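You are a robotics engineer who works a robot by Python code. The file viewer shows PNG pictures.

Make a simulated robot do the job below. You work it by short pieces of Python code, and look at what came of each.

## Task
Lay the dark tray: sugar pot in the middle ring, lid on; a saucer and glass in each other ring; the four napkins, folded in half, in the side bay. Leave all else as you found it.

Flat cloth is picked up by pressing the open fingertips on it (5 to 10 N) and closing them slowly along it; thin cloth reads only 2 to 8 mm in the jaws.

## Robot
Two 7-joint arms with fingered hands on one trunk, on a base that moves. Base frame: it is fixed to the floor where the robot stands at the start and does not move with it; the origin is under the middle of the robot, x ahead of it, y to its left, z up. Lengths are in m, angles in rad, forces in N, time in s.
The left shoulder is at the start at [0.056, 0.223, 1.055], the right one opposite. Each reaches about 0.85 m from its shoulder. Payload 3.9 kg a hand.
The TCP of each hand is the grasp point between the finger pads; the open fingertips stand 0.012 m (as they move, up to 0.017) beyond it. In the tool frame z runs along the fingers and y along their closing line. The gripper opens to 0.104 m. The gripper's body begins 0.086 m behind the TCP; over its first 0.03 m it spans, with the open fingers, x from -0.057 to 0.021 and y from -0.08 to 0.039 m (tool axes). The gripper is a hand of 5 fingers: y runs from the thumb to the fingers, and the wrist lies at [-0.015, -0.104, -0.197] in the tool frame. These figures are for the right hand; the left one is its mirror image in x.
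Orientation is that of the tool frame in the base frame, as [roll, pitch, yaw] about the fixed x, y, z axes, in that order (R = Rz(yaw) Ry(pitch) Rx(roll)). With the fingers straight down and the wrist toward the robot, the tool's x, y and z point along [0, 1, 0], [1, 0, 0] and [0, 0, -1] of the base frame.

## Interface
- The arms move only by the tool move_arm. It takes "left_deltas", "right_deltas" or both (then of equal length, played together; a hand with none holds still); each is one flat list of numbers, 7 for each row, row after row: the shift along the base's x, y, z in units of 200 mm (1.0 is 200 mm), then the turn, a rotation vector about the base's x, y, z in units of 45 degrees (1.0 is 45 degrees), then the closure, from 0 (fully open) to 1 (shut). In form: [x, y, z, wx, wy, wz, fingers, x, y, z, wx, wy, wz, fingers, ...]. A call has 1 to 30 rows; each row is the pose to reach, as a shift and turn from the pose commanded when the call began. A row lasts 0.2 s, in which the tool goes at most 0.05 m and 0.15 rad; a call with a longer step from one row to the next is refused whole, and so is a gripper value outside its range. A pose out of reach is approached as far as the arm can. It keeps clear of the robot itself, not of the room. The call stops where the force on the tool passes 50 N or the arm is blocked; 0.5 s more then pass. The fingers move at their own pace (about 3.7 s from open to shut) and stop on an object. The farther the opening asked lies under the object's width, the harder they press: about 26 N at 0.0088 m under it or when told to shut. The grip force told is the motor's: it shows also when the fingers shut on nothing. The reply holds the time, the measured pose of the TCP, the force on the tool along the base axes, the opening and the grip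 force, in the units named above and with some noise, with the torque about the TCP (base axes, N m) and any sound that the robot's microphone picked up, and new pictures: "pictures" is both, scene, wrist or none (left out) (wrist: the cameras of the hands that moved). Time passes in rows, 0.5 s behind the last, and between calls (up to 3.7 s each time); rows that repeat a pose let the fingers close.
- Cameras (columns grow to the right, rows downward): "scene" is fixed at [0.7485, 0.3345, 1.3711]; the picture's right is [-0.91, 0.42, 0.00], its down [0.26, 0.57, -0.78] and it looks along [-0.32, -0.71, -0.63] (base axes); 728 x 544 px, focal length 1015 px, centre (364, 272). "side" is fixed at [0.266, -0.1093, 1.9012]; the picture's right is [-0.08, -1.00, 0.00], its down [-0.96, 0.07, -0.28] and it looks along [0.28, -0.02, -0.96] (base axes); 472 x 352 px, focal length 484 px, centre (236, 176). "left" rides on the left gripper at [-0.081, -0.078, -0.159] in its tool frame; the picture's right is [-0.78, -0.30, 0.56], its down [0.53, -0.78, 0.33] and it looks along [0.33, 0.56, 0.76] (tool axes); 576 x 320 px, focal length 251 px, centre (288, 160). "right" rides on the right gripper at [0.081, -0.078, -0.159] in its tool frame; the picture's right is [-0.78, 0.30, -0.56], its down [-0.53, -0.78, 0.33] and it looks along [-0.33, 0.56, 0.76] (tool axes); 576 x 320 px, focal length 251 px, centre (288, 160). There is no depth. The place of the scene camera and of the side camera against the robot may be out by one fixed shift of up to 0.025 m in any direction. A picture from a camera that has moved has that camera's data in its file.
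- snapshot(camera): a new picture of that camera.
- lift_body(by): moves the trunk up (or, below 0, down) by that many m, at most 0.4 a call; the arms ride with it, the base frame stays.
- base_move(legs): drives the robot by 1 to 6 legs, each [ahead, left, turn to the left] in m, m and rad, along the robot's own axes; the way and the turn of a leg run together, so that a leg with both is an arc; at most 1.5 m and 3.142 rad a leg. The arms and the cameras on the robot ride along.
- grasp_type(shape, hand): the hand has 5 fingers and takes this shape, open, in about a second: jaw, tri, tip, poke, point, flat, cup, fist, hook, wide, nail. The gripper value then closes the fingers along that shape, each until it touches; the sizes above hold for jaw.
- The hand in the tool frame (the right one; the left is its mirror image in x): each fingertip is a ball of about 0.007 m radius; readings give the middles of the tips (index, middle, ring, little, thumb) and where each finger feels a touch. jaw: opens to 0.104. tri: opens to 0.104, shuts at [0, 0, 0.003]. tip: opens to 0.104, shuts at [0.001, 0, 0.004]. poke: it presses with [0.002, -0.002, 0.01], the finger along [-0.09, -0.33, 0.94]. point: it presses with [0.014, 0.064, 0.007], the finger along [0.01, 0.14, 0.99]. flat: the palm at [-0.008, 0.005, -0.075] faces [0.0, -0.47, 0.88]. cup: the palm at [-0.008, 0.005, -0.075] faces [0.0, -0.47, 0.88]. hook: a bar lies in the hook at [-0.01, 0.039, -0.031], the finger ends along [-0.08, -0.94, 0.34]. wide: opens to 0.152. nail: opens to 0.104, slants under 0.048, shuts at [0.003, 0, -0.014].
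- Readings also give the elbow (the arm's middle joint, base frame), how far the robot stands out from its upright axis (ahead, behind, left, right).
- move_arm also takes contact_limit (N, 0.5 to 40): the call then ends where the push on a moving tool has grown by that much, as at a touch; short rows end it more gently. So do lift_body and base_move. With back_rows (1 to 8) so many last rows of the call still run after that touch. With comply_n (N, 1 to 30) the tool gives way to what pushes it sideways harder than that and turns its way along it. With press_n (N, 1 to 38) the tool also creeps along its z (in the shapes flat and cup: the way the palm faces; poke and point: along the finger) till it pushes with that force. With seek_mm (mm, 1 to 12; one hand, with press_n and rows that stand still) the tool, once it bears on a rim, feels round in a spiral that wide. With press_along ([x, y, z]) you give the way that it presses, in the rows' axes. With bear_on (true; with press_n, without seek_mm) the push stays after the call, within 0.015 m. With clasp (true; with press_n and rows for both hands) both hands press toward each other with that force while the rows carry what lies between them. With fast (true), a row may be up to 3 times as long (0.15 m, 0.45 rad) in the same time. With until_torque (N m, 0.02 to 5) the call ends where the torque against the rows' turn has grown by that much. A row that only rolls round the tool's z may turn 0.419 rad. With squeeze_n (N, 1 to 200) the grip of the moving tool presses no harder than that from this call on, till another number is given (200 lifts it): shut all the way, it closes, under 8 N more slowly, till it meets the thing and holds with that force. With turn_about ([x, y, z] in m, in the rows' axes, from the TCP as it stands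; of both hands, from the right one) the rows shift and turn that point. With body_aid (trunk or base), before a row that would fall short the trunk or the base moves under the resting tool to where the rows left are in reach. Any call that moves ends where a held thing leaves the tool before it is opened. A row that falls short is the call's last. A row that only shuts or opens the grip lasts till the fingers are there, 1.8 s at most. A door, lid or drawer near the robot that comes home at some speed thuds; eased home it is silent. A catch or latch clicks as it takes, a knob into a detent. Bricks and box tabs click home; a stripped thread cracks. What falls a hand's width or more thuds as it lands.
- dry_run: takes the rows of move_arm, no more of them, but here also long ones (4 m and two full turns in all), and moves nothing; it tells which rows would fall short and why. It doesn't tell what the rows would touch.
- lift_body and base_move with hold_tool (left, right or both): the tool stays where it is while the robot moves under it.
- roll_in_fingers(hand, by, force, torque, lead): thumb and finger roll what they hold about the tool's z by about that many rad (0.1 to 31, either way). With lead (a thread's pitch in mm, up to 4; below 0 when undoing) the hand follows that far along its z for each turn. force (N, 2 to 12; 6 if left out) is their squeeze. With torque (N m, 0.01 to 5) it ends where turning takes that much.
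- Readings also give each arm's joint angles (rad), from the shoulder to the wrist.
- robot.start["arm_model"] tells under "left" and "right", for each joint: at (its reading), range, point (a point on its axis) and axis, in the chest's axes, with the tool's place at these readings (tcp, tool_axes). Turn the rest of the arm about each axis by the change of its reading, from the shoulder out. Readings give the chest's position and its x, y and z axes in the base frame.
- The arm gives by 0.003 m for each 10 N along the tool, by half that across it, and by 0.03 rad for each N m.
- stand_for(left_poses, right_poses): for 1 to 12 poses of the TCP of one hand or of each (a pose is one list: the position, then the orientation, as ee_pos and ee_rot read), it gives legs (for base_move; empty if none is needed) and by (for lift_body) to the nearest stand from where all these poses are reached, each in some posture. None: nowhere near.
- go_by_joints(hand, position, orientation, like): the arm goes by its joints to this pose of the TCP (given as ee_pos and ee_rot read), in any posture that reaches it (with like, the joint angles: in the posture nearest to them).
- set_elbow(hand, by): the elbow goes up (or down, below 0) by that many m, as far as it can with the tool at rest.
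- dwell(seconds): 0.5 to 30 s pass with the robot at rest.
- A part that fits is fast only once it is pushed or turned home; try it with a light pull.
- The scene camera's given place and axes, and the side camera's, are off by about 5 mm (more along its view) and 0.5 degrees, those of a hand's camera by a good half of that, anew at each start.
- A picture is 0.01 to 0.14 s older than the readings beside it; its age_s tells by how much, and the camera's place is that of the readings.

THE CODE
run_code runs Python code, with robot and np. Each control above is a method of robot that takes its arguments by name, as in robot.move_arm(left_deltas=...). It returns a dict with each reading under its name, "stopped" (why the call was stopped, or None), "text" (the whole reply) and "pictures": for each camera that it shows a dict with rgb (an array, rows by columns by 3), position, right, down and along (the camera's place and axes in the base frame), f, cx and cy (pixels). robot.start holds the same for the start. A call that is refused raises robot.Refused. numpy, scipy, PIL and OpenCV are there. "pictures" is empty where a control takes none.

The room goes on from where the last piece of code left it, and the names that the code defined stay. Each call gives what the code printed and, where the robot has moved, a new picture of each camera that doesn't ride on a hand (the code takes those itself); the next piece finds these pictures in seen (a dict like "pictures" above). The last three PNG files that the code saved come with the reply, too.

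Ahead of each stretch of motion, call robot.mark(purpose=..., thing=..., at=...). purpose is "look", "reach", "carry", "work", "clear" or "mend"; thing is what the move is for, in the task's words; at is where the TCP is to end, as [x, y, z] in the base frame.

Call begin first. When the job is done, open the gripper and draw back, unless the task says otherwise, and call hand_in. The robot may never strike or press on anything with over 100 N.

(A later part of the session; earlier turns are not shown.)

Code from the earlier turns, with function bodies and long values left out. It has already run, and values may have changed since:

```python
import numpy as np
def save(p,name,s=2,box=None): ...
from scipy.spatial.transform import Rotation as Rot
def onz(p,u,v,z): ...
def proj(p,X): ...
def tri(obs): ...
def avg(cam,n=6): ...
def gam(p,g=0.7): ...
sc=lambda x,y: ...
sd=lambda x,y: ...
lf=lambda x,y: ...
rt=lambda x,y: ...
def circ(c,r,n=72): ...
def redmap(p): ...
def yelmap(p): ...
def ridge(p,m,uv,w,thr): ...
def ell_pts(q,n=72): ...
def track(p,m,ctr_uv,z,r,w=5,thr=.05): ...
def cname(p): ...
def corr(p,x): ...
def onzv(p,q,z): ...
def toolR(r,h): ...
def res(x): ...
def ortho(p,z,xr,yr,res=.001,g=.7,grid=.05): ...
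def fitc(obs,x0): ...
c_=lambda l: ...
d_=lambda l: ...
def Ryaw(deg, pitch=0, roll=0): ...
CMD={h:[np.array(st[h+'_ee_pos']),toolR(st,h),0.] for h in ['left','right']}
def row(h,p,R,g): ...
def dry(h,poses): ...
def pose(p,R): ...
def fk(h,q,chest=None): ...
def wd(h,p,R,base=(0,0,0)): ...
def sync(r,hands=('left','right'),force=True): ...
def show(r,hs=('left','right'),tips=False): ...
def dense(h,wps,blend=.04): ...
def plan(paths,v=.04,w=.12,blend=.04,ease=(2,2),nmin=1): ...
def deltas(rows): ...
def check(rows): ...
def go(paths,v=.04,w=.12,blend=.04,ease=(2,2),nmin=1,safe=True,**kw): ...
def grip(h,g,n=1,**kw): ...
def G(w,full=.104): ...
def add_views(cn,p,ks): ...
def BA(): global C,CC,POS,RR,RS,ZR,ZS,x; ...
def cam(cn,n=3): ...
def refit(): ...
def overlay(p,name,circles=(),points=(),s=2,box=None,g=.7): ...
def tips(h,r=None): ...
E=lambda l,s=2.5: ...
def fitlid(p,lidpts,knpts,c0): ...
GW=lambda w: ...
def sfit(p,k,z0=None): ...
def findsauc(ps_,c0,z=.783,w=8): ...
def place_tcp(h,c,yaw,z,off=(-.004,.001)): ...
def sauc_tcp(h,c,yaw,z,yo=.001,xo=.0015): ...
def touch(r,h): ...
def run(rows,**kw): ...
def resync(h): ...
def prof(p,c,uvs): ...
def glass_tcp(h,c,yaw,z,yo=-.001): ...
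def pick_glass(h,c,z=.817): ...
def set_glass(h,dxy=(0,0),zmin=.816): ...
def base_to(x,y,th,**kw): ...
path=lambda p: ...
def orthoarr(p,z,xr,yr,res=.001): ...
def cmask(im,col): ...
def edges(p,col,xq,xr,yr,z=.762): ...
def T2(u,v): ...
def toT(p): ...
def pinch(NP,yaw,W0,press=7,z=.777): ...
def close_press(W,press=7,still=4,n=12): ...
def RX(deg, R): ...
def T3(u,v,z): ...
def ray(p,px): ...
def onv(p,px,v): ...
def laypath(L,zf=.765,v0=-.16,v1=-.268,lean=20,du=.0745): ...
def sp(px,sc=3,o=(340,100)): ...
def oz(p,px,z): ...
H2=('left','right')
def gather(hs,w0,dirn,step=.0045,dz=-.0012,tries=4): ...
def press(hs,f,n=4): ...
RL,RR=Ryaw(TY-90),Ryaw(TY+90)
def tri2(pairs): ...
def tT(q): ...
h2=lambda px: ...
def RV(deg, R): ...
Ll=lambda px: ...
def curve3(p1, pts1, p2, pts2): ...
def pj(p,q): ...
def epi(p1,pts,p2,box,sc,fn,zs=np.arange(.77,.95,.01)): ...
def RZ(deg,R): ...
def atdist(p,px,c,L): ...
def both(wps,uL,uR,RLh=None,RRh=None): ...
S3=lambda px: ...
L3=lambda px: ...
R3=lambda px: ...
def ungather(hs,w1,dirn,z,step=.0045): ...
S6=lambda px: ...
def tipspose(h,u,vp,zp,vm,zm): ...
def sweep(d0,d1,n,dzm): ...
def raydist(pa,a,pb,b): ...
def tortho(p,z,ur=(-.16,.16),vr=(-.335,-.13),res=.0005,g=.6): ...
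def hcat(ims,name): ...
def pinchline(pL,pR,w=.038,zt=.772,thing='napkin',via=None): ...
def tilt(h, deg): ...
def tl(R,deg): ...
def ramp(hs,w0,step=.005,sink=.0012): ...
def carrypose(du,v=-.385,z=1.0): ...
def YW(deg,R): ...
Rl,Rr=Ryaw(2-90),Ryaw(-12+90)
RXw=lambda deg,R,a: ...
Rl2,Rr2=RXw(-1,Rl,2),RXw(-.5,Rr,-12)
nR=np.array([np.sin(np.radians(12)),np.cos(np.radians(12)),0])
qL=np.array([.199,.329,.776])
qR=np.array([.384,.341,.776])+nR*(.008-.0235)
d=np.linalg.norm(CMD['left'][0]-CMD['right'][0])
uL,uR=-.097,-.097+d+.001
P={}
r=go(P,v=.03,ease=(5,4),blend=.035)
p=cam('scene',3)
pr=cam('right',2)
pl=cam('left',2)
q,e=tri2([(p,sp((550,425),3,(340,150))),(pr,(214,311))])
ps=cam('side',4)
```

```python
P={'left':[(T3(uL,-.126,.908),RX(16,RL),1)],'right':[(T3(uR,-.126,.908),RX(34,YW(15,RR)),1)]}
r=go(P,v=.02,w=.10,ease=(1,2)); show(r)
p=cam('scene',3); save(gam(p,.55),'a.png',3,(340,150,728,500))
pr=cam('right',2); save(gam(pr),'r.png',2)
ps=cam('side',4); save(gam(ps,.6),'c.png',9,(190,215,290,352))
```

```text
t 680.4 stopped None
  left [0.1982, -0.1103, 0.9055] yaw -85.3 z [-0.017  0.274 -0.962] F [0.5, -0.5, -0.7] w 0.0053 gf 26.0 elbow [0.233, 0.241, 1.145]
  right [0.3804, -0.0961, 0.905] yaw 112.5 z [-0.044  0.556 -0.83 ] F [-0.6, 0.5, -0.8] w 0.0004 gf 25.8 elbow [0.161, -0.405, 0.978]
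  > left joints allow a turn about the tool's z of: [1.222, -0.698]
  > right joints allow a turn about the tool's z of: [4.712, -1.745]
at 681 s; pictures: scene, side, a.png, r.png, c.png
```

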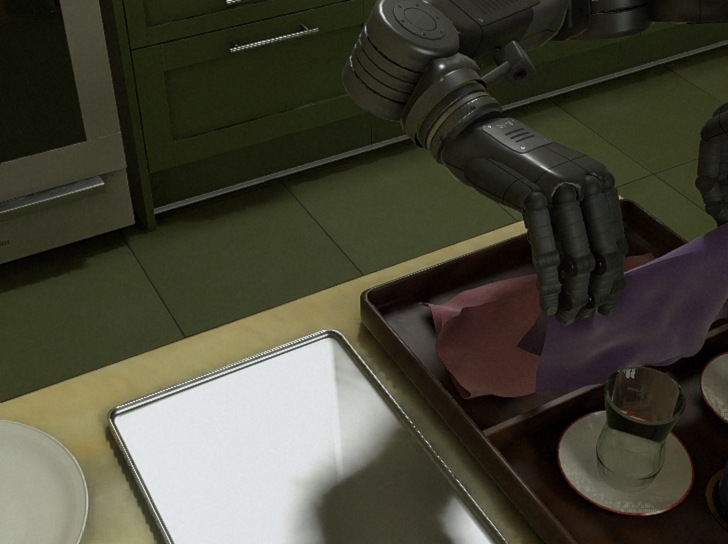

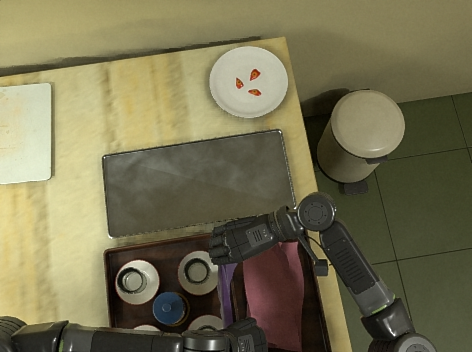

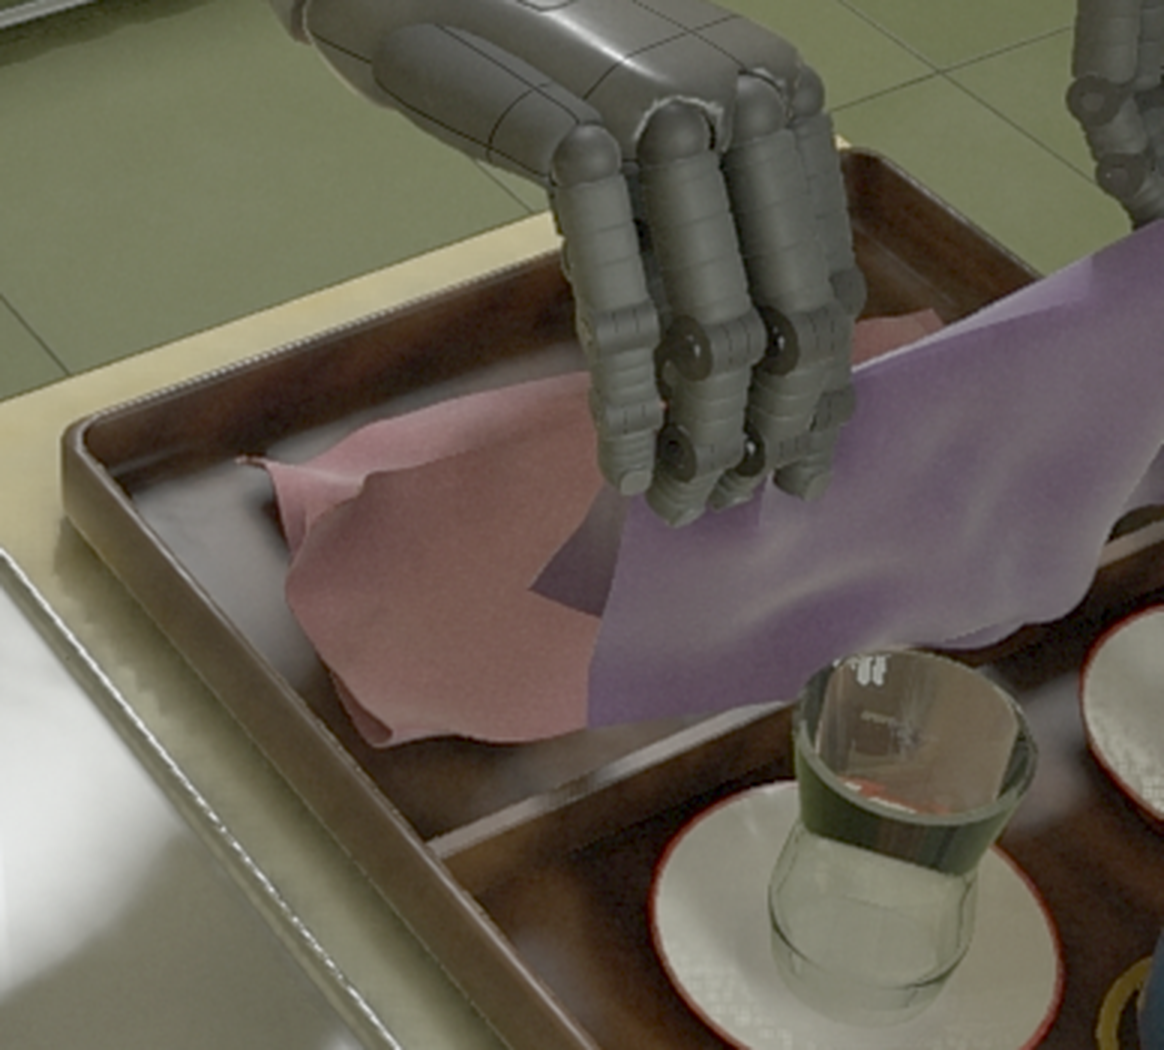

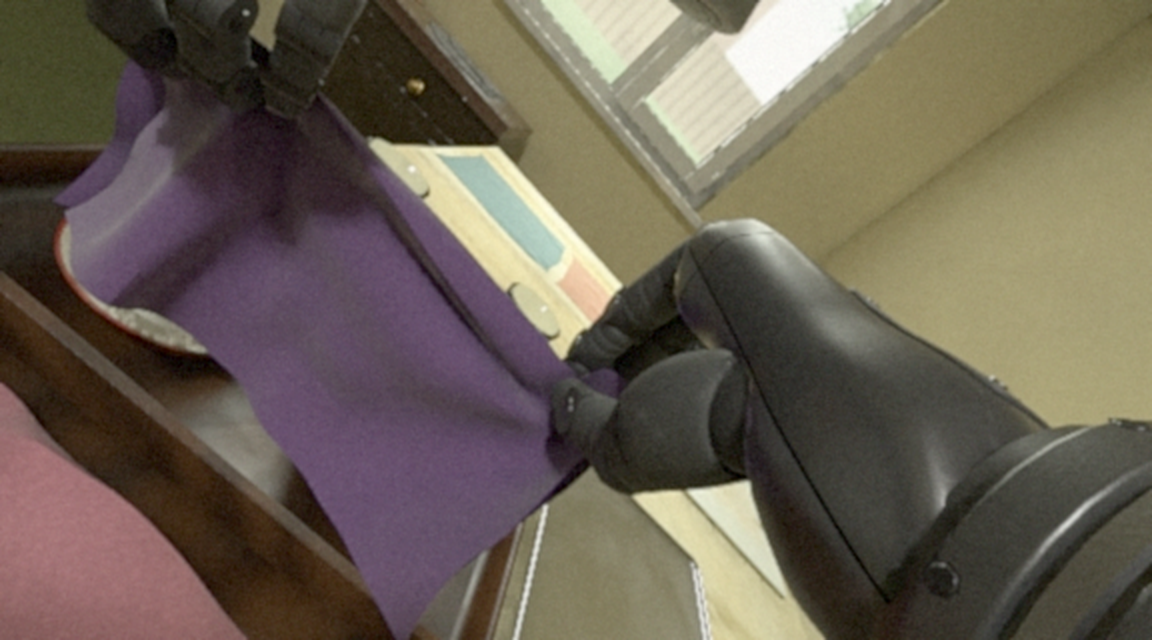

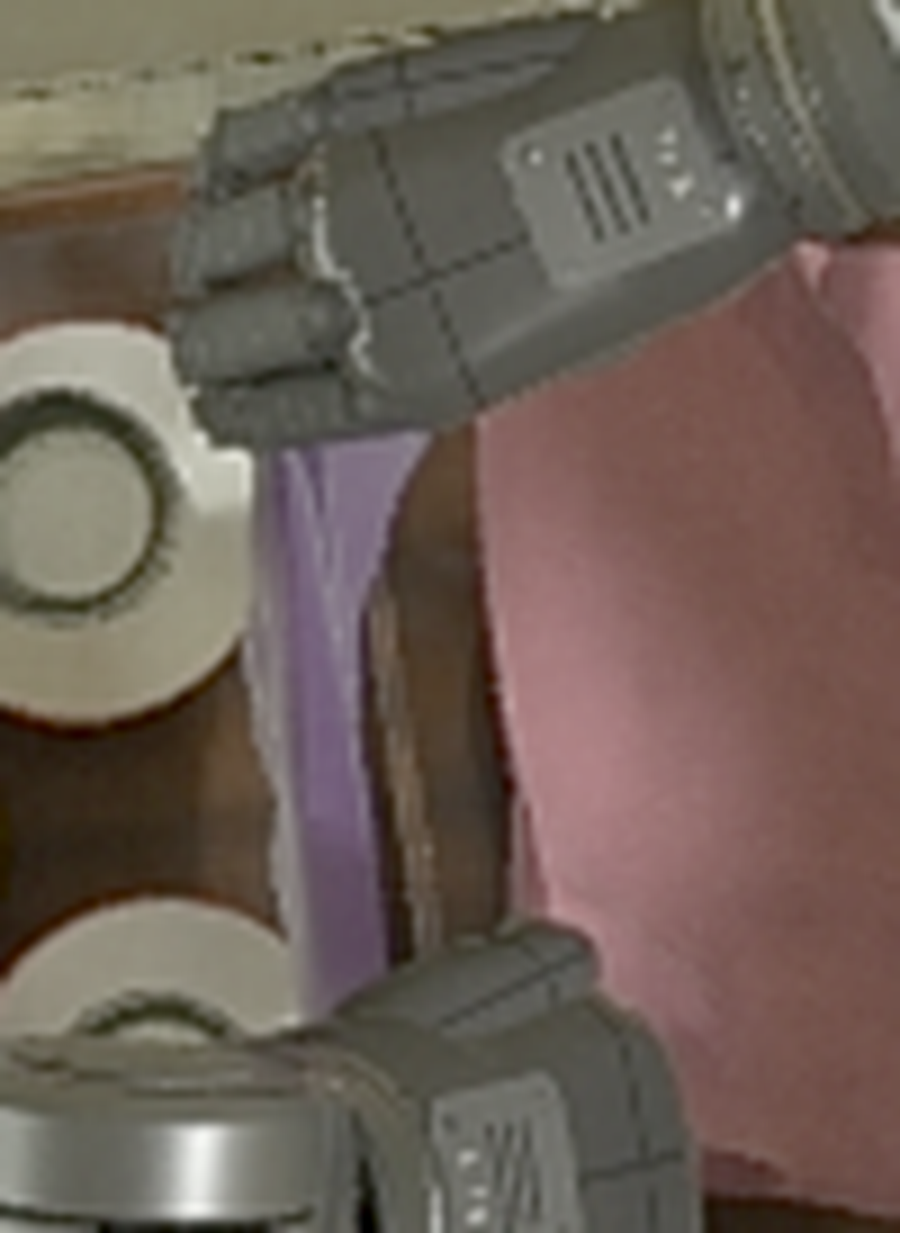

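```python
q,e=tri2([(p,sp((528,588),3,(340,150))),(pr,(201,322))]); print('back far',tT(q),e)
print('front far',[onv(p,sp((588,730),3,(340,150)),v).round(3) for v in (-.11,-.125,-.14)])
for px in [(165,265),(150,235),(115,190),(60,152),(30,103)]: print(px,[onv(pr,px,v).round(3) for v in (-.12,-.135,-.15)])
```

```text
back far [ 0.0961 -0.178   0.8233] [0.0002 0.0002]
front far [array([ 0.131, -0.11 ,  0.849]), array([ 0.117, -0.125,  0.828]), array([ 0.103, -0.14 ,  0.808])]
(165, 265) [array([ 0.061, -0.12 ,  0.772]), array([ 0.058, -0.135,  0.79 ]), array([ 0.055, -0.15 ,  0.808])]
(150, 235) [array([ 0.032, -0.12 ,  0.787]), array([ 0.031, -0.135,  0.804]), array([ 0.031, -0.15 ,  0.821])]
(115, 190) [array([-0.016, -0.12 ,  0.8  ]), array([-0.012, -0.135,  0.815]), array([-0.008, -0.15 ,  0.831])]
(60, 152) [array([-0.066, -0.12 ,  0.792]), array([-0.058, -0.135,  0.808]), array([-0.05 , -0.15 ,  0.824])]
(30, 103) [array([-0.104, -0.12 ,  0.809]), array([-0.092, -0.135,  0.824]), array([-0.081, -0.15 ,  0.839])]
at 681 s; pictures: none, as the robot has not moved
```

```python
P={'left':[(T3(uL,v,z),RX(l,RL),1) for v,z,l in [(-.123,.865,16),(-.168,.858,16),(-.215,.838,16),(-.263,.797,16)]],
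   'right':[(T3(uR,v,z),RX(l,YW(y,RR)),1) for v,z,l,y in [(-.122,.863,34,15),(-.172,.857,34,15),(-.222,.838,30,10),(-.271,.797,22,4)]]}
r=go(P,v=.018,ease=(2,3),blend=.012); show(r)
p=cam('scene',3); save(gam(p,.55),'a.png',3,(340,100,728,450))
pr=cam('right',3); pl=cam('left',3); hcat([tortho(q,.778) for q in (p,pl,pr)],'o.png')
```

```text
Traceback (most recent call last):
  File "code209", line 3, in <module>
    r=go(P,v=.018,ease=(2,3),blend=.012); show(r)
  File "code10", line 69, in go
    if any('short' in l for l in t): raise RuntimeError(str(t))
                                     ^^^^^^^^^^^^^^^^^^^^^^^^^^
RuntimeError: ['left hand would fall short: row 10, 11, 12, 13, 14, 15 (row 10: joint 2 at its end (1 is at the shoulder); short by 0.01 m and 0.0 rad; no clear posture reaches the last pose from here; it does with the base -0.071 m ahead and -0.071 to the left; it does with the tool turned by [-0.262, -0.017, 0.0] rad about the base axes; with body_aid the robot looks for a place from which the rows are in reach)']
at 681 s; pictures: scene, side
```

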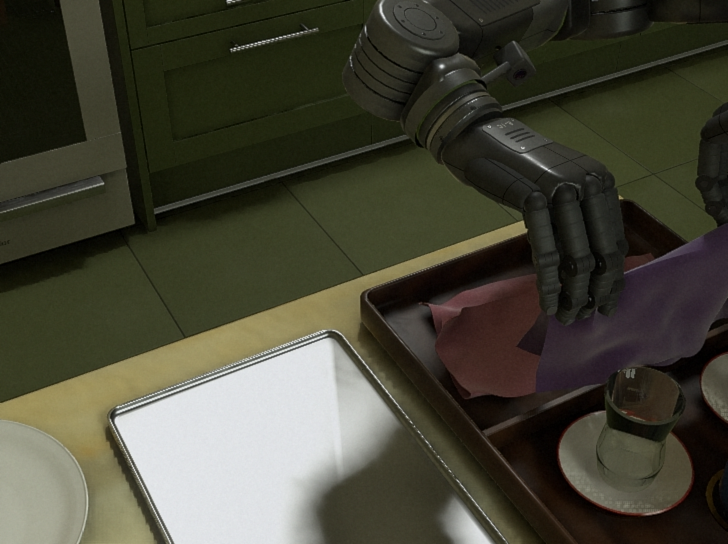

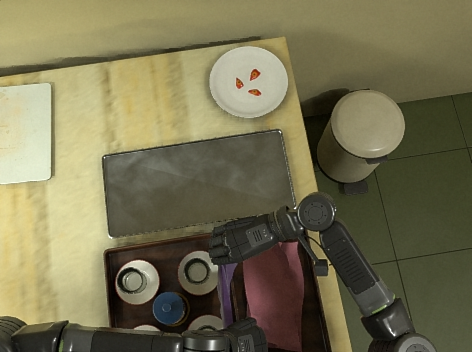

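```python
P['left']=[(T3(uL,v,z),RX(l,RL),1) for v,z,l in [(-.124,.865,15),(-.168,.858,12),(-.215,.838,5),(-.263,.797,-1)]]
rows=plan(P,.018,.12,.012,(2,3)); n,t=check(rows); print(n,t)
if not any('short' in l for l in t):
    r=run(rows); show(r)
    p=cam('scene',3); save(gam(p,.55),'a.png',3,(340,100,728,450))
    pr=cam('right',3); pl=cam('left',3); hcat([tortho(q,.778) for q in (p,pl,pr)],'o.png')
```

```text
15 ['every row is in reach']
t 684.1 stopped None
  left [0.2086, -0.2463, 0.7939] yaw -85.2 z [ 0.005 -0.017 -1.   ] F [0.2, -0.7, -0.7] w 0.0053 gf 26.2 elbow [0.222, 0.168, 0.996]
  right [0.3922, -0.2406, 0.794] yaw 99.1 z [-0.028  0.37  -0.929] F [-0.6, 0.6, -0.6] w 0.0 gf 26.0 elbow [0.126, -0.43, 0.973]
  > left joints allow a turn about the tool's z of: [0.349, -0.349]
  > right joints allow a turn about the tool's z of: [4.189, -1.571]
at 684 s; pictures: scene, side, a.png, o.png
```

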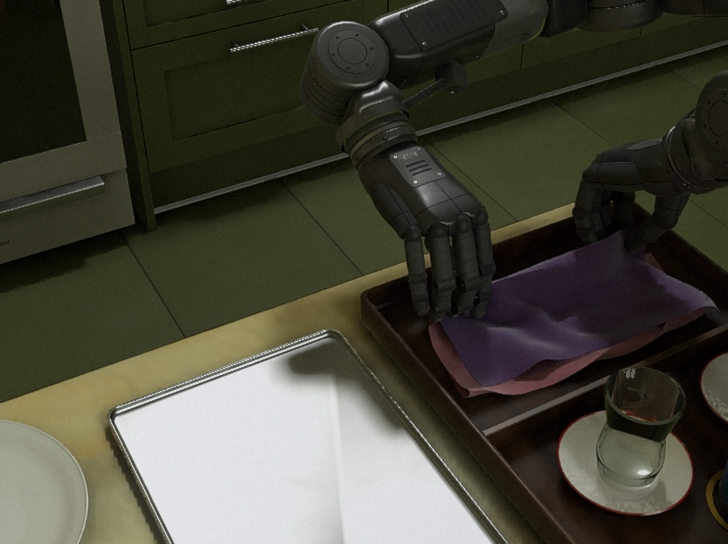

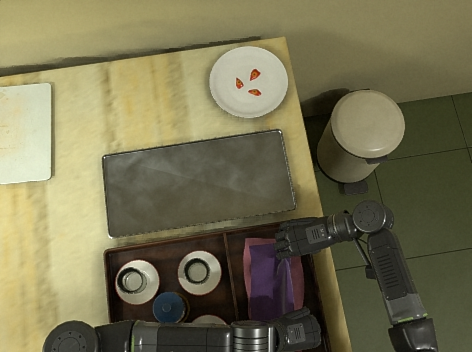

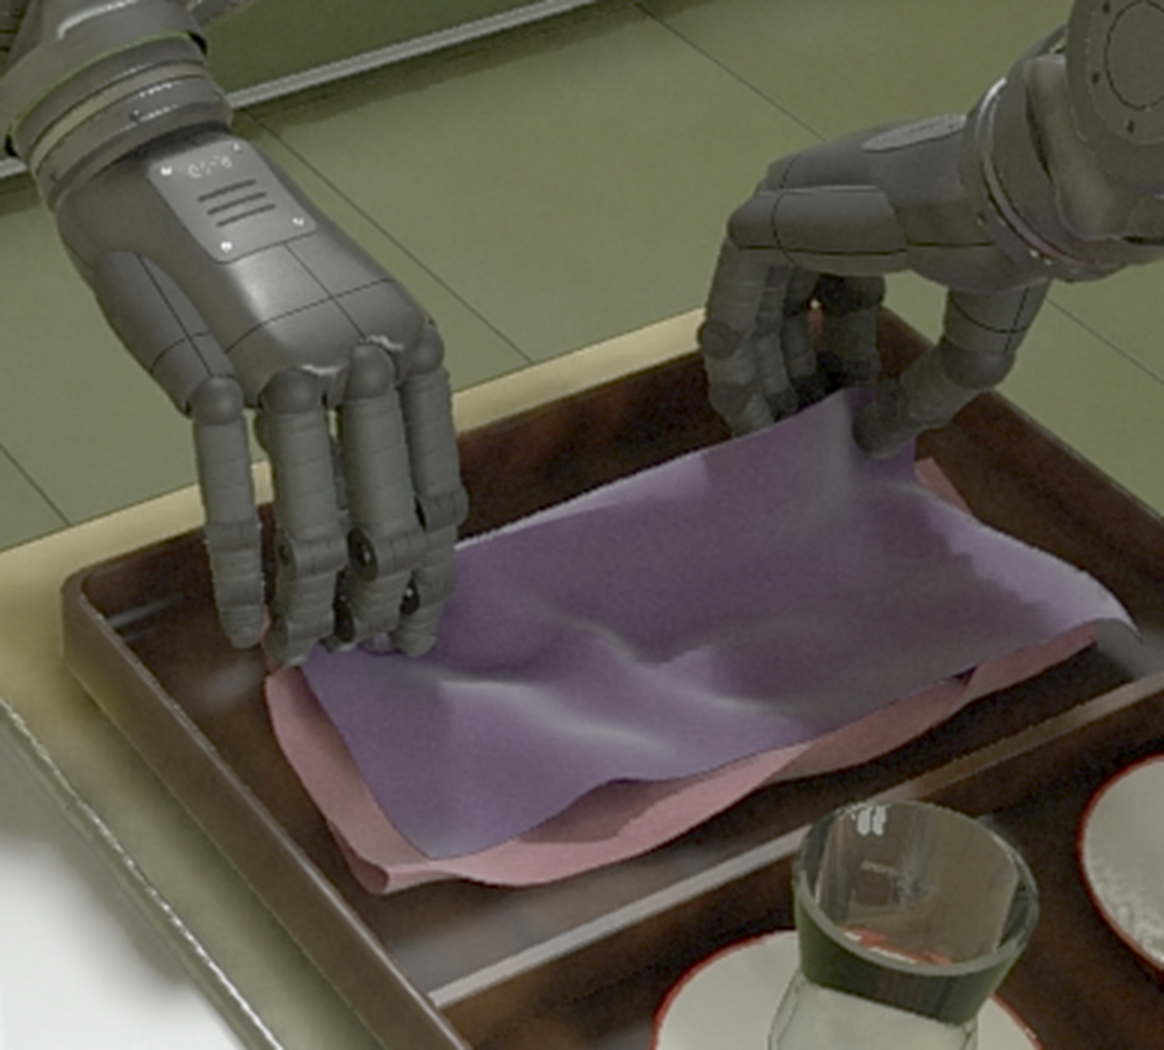

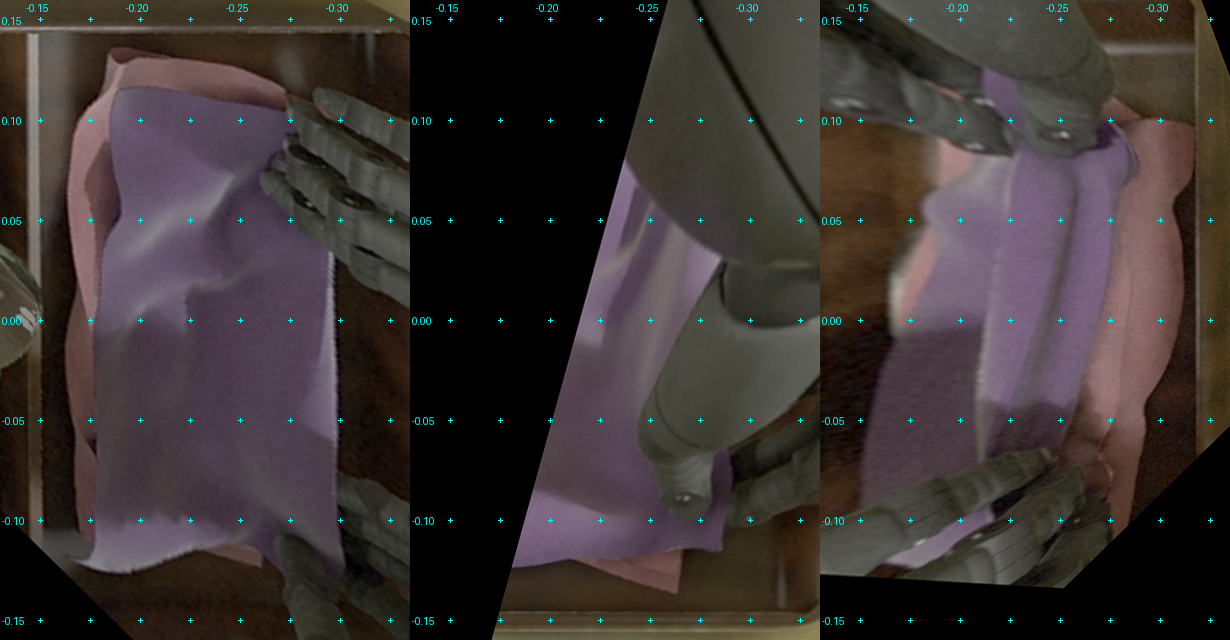

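```python
pr=cam('right',6); save(gam(pr,.7),'r.png',5,(110,110,360,320))
p=cam('scene',8); save(gam(p,.5),'a.png',7,(420,285,600,410))
ps=cam('side',6); save(gam(ps,.6),'c.png',10,(235,215,325,352))
```

```text
at 684 s; pictures: r.png, a.png, c.png
```

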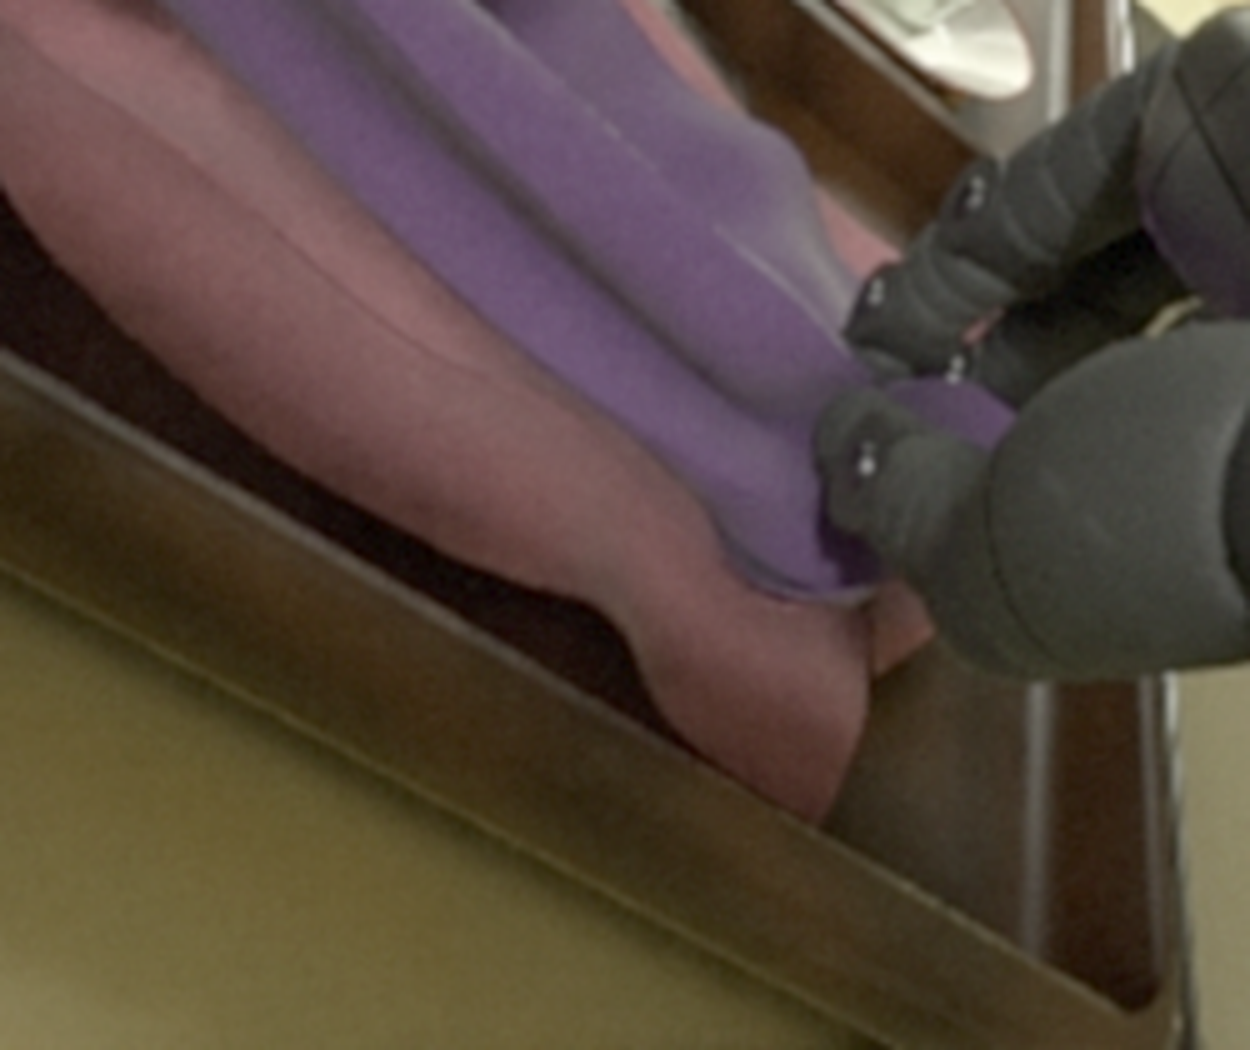

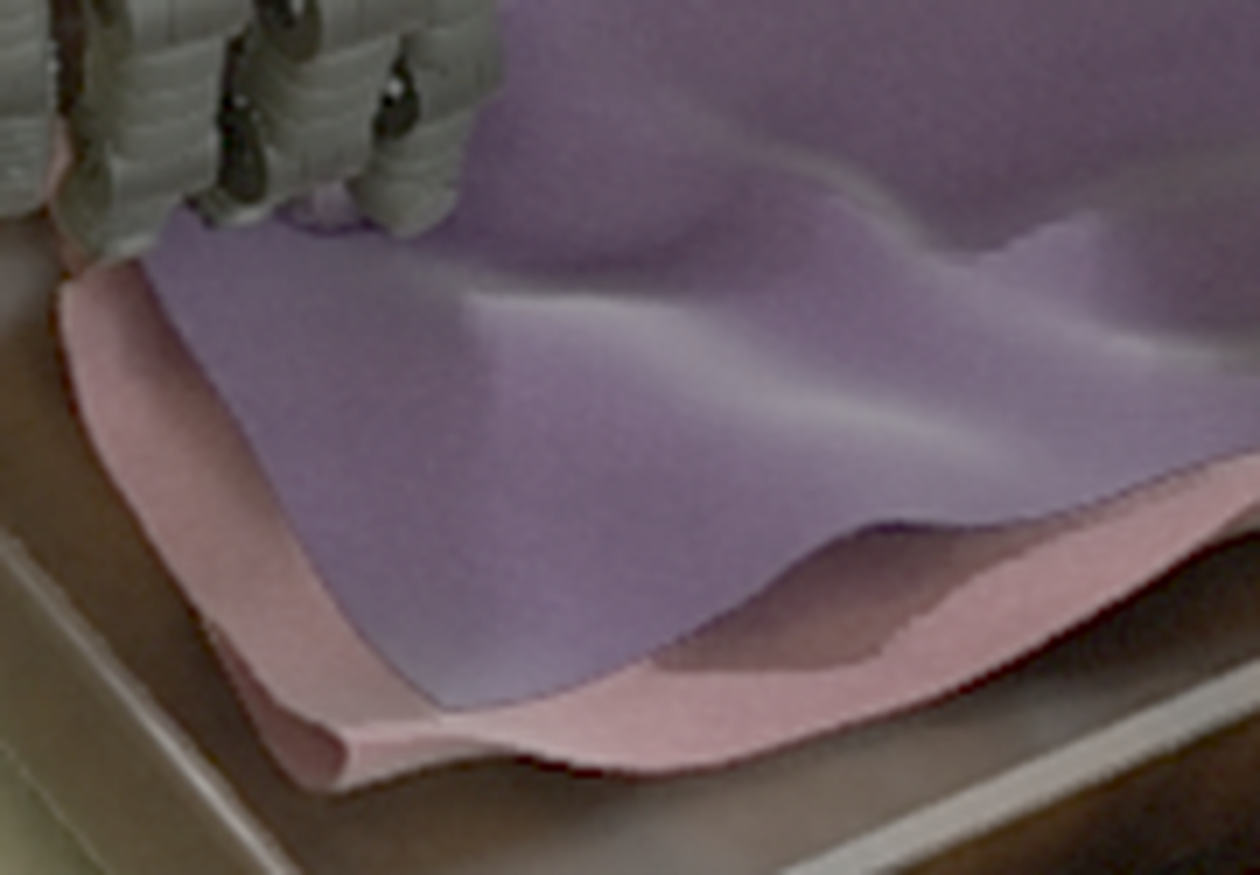

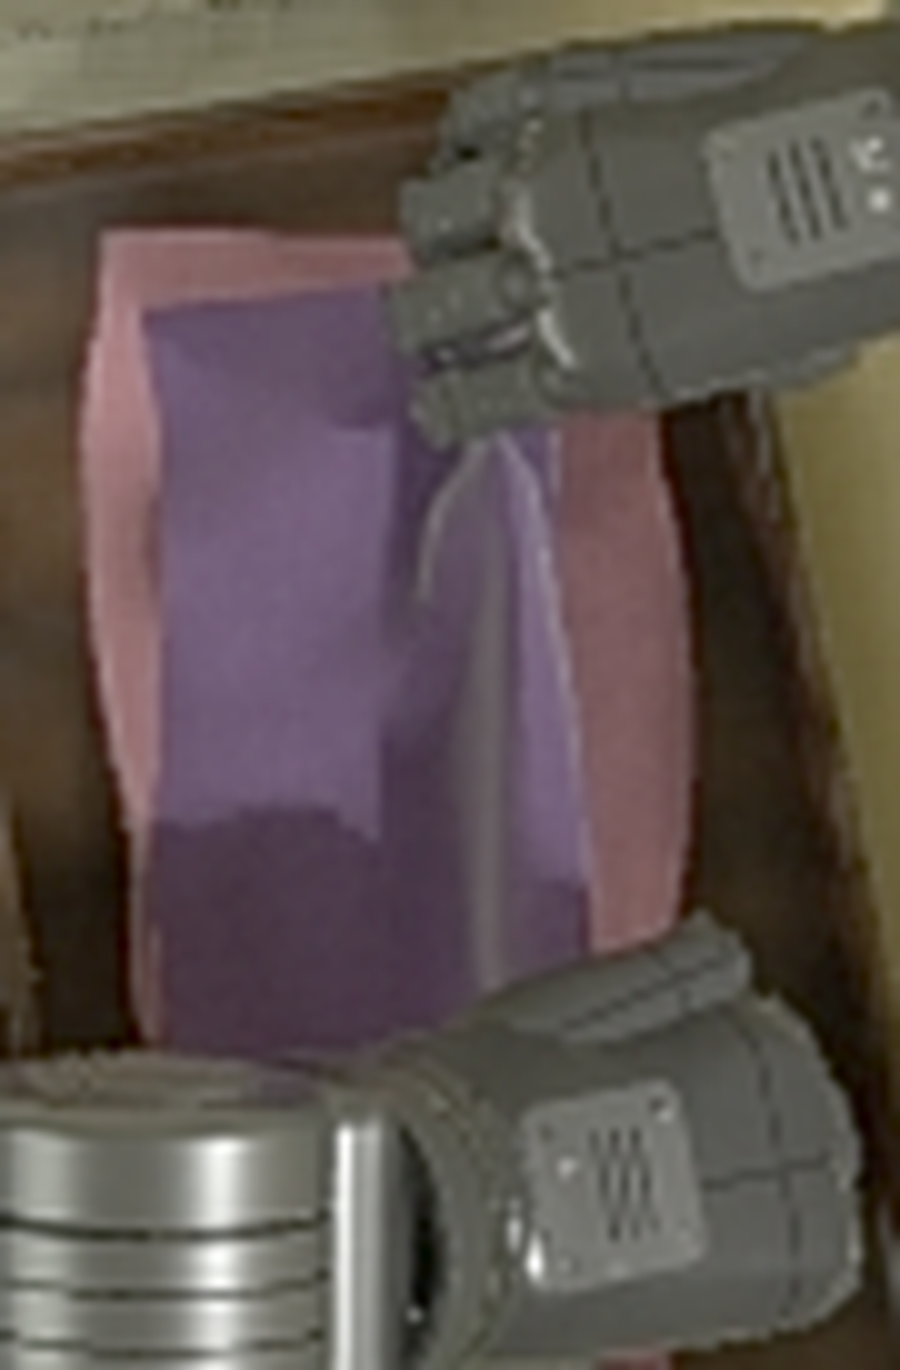

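```python
robot.mark(purpose='look',thing='purple napkin',at=[float(x) for x in T3(uR,-.25,.84)])
P={'left':[(T3(uL+.003,-.252,.815),RX(0,RL),1)],'right':[(T3(uR-.001,-.25,.842),RX(30,YW(8,RR)),1)]}
r=go(P,v=.016,ease=(1,2)); show(r)
pr=cam('right',4); save(gam(pr,.7),'r.png',4,(40,70,360,320))
p=cam('scene',4); save(gam(p,.5),'a.png',3,(340,100,728,450))
```

```text
t 685.7 stopped None
  left [0.211, -0.2353, 0.8122] yaw -85.2 z [ 0.    -0.006 -1.   ] F [-0.5, -0.5, -0.5] w 0.0053 gf 26.1 elbow [0.227, 0.177, 1.0061]
  right [0.3894, -0.2197, 0.8391] yaw 103.8 z [-0.036  0.499 -0.866] F [0.0, 0.2, -0.5] w 0.0 gf 26.1 elbow [0.13, -0.428, 0.977]
  > left joints allow a turn about the tool's z of: [0.349, -0.524]
  > right joints allow a turn about the tool's z of: [4.363, -1.396]
at 686 s; pictures: scene, side, r.png, a.png
```

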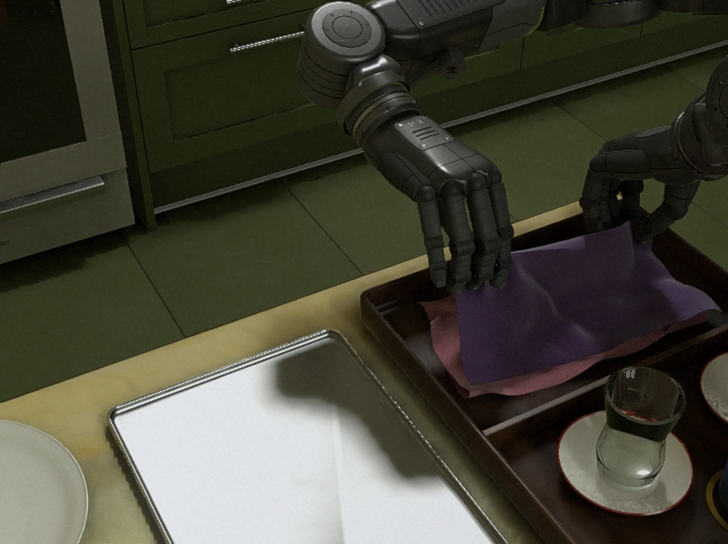

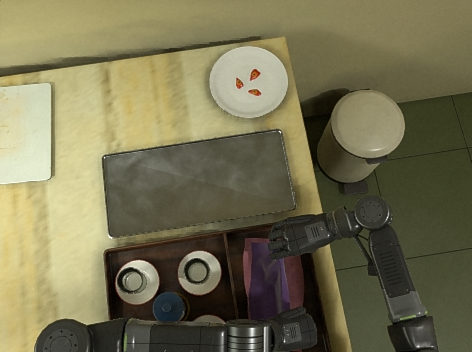

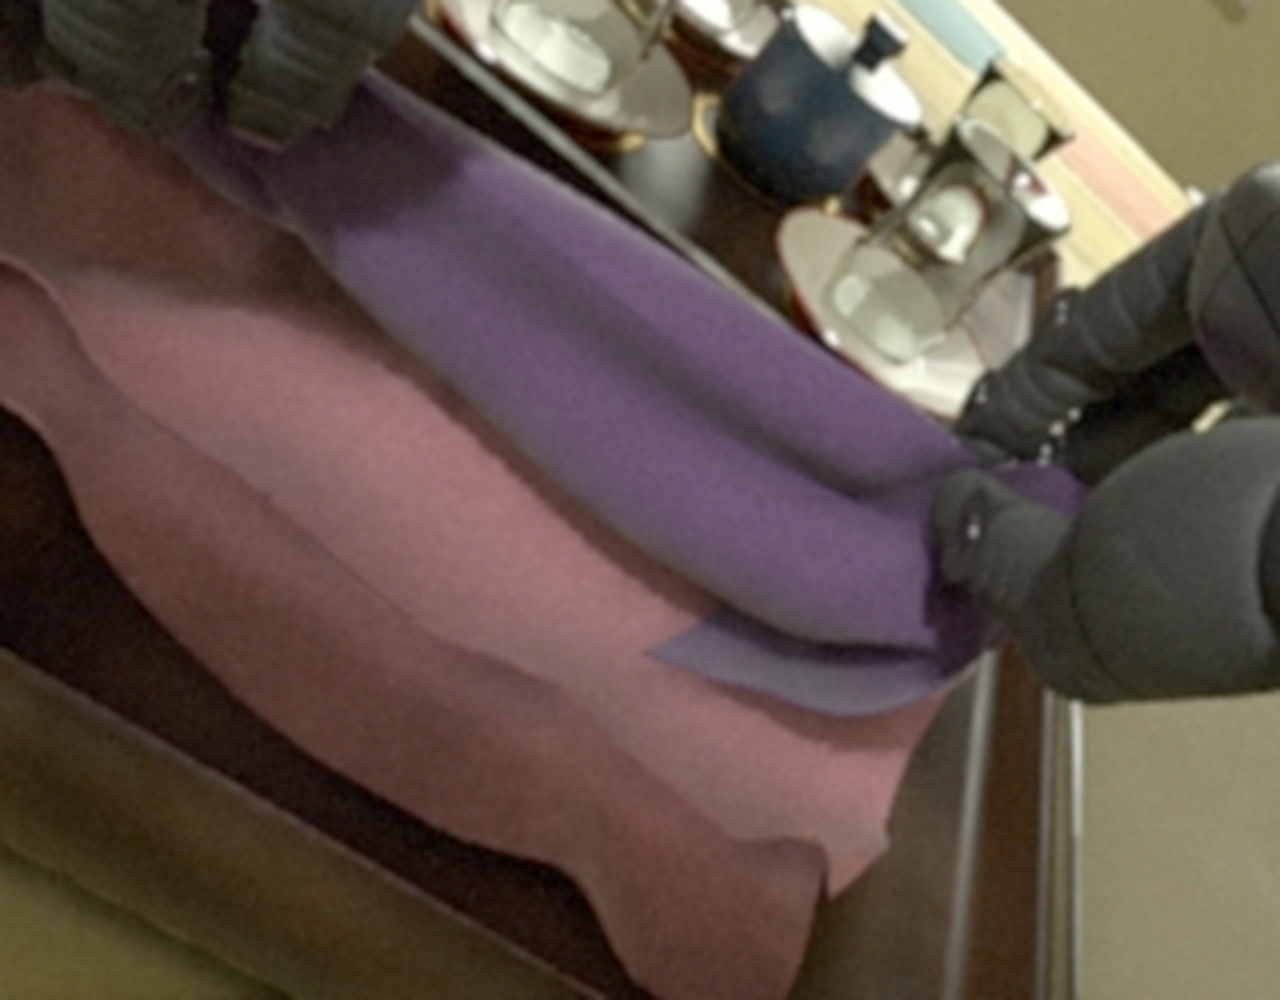

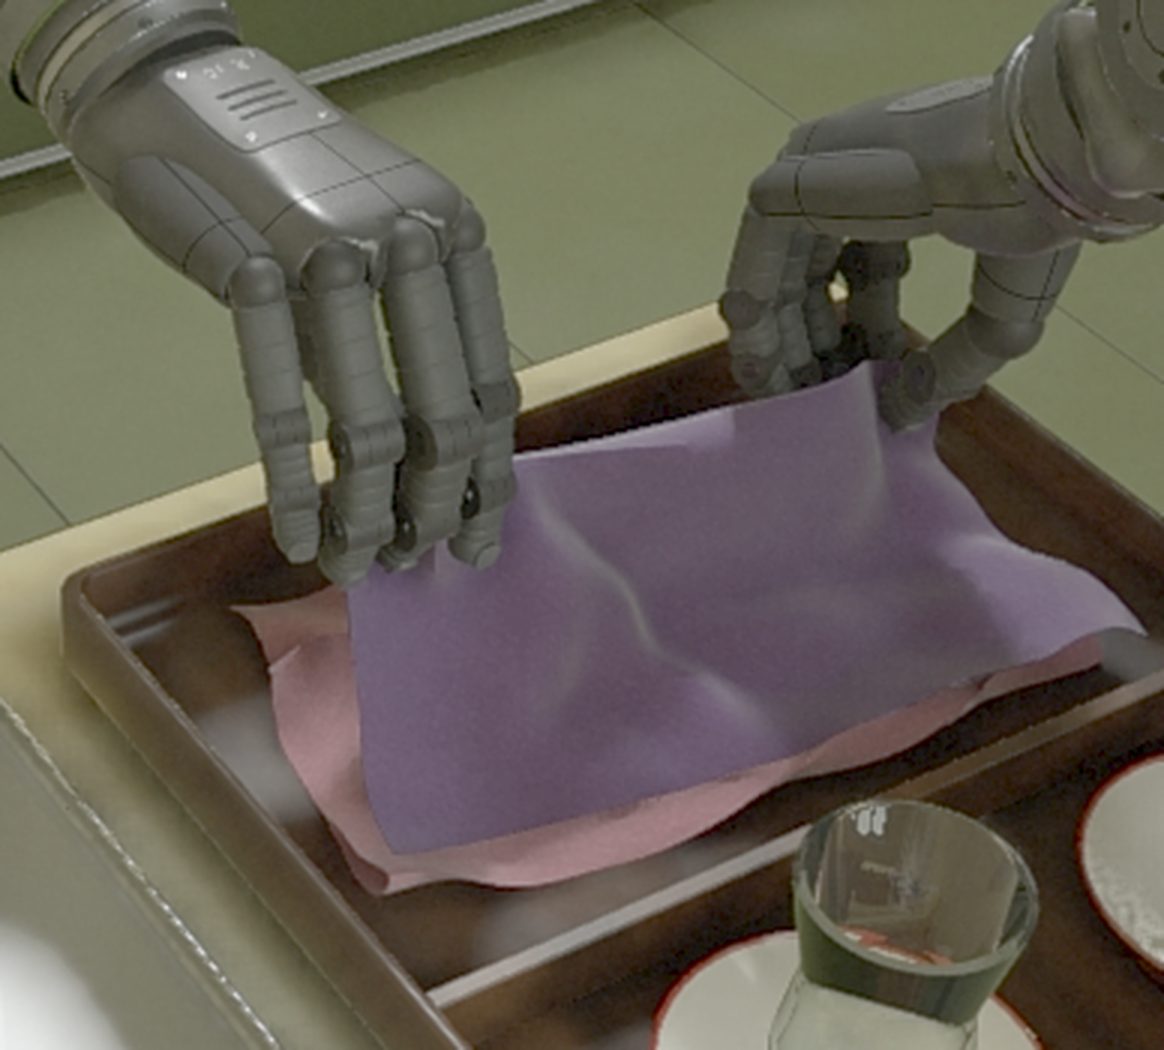

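```python
robot.mark(purpose='mend',thing='purple napkin',at=[float(x) for x in T3(uR,-.122,.905)])
P={'left':[(T3(uL,v,z),RX(l,RL),1) for v,z,l in [(-.20,.885,5),(-.16,.915,10),(-.124,.908,15)]],
   'right':[(T3(uR,v,z),RX(l,YW(y,RR)),1) for v,z,l,y in [(-.205,.89,40,14),(-.16,.915,50,20),(-.121,.908,58,24)]]}
rows=plan(P,.02,.10,.015,(2,3)); n,t=check(rows); print(n,t)
if not any('short' in l for l in t):
    r=run(rows); show(r)
    p=cam('scene',3); save(gam(p,.55),'a.png',3,(340,150,728,500))
    pr=cam('right',2); save(gam(pr),'r.png',2)
    ps=cam('side',4); save(gam(ps,.6),'c.png',9,(190,215,290,352))
```

```text
12 ['every row is in reach']
t 688.6 stopped None
  left [0.198, -0.1081, 0.9058] yaw -85.1 z [-0.017  0.255 -0.967] F [0.2, -0.9, -0.7] w 0.0053 gf 25.8 elbow [0.238, 0.247, 1.13]
  right [0.38, -0.0906, 0.9053] yaw 135.0 z [-0.065  0.848 -0.526] F [0.2, 0.3, -0.7] w 0.0 gf 26.0 elbow [0.158, -0.368, 0.901]
  > left joints allow a turn about the tool's z of: [1.222, -0.873]
  > right joints allow a turn about the tool's z of: [1.571, -1.396]
at 689 s; pictures: scene, side, a.png, r.png, c.png
```

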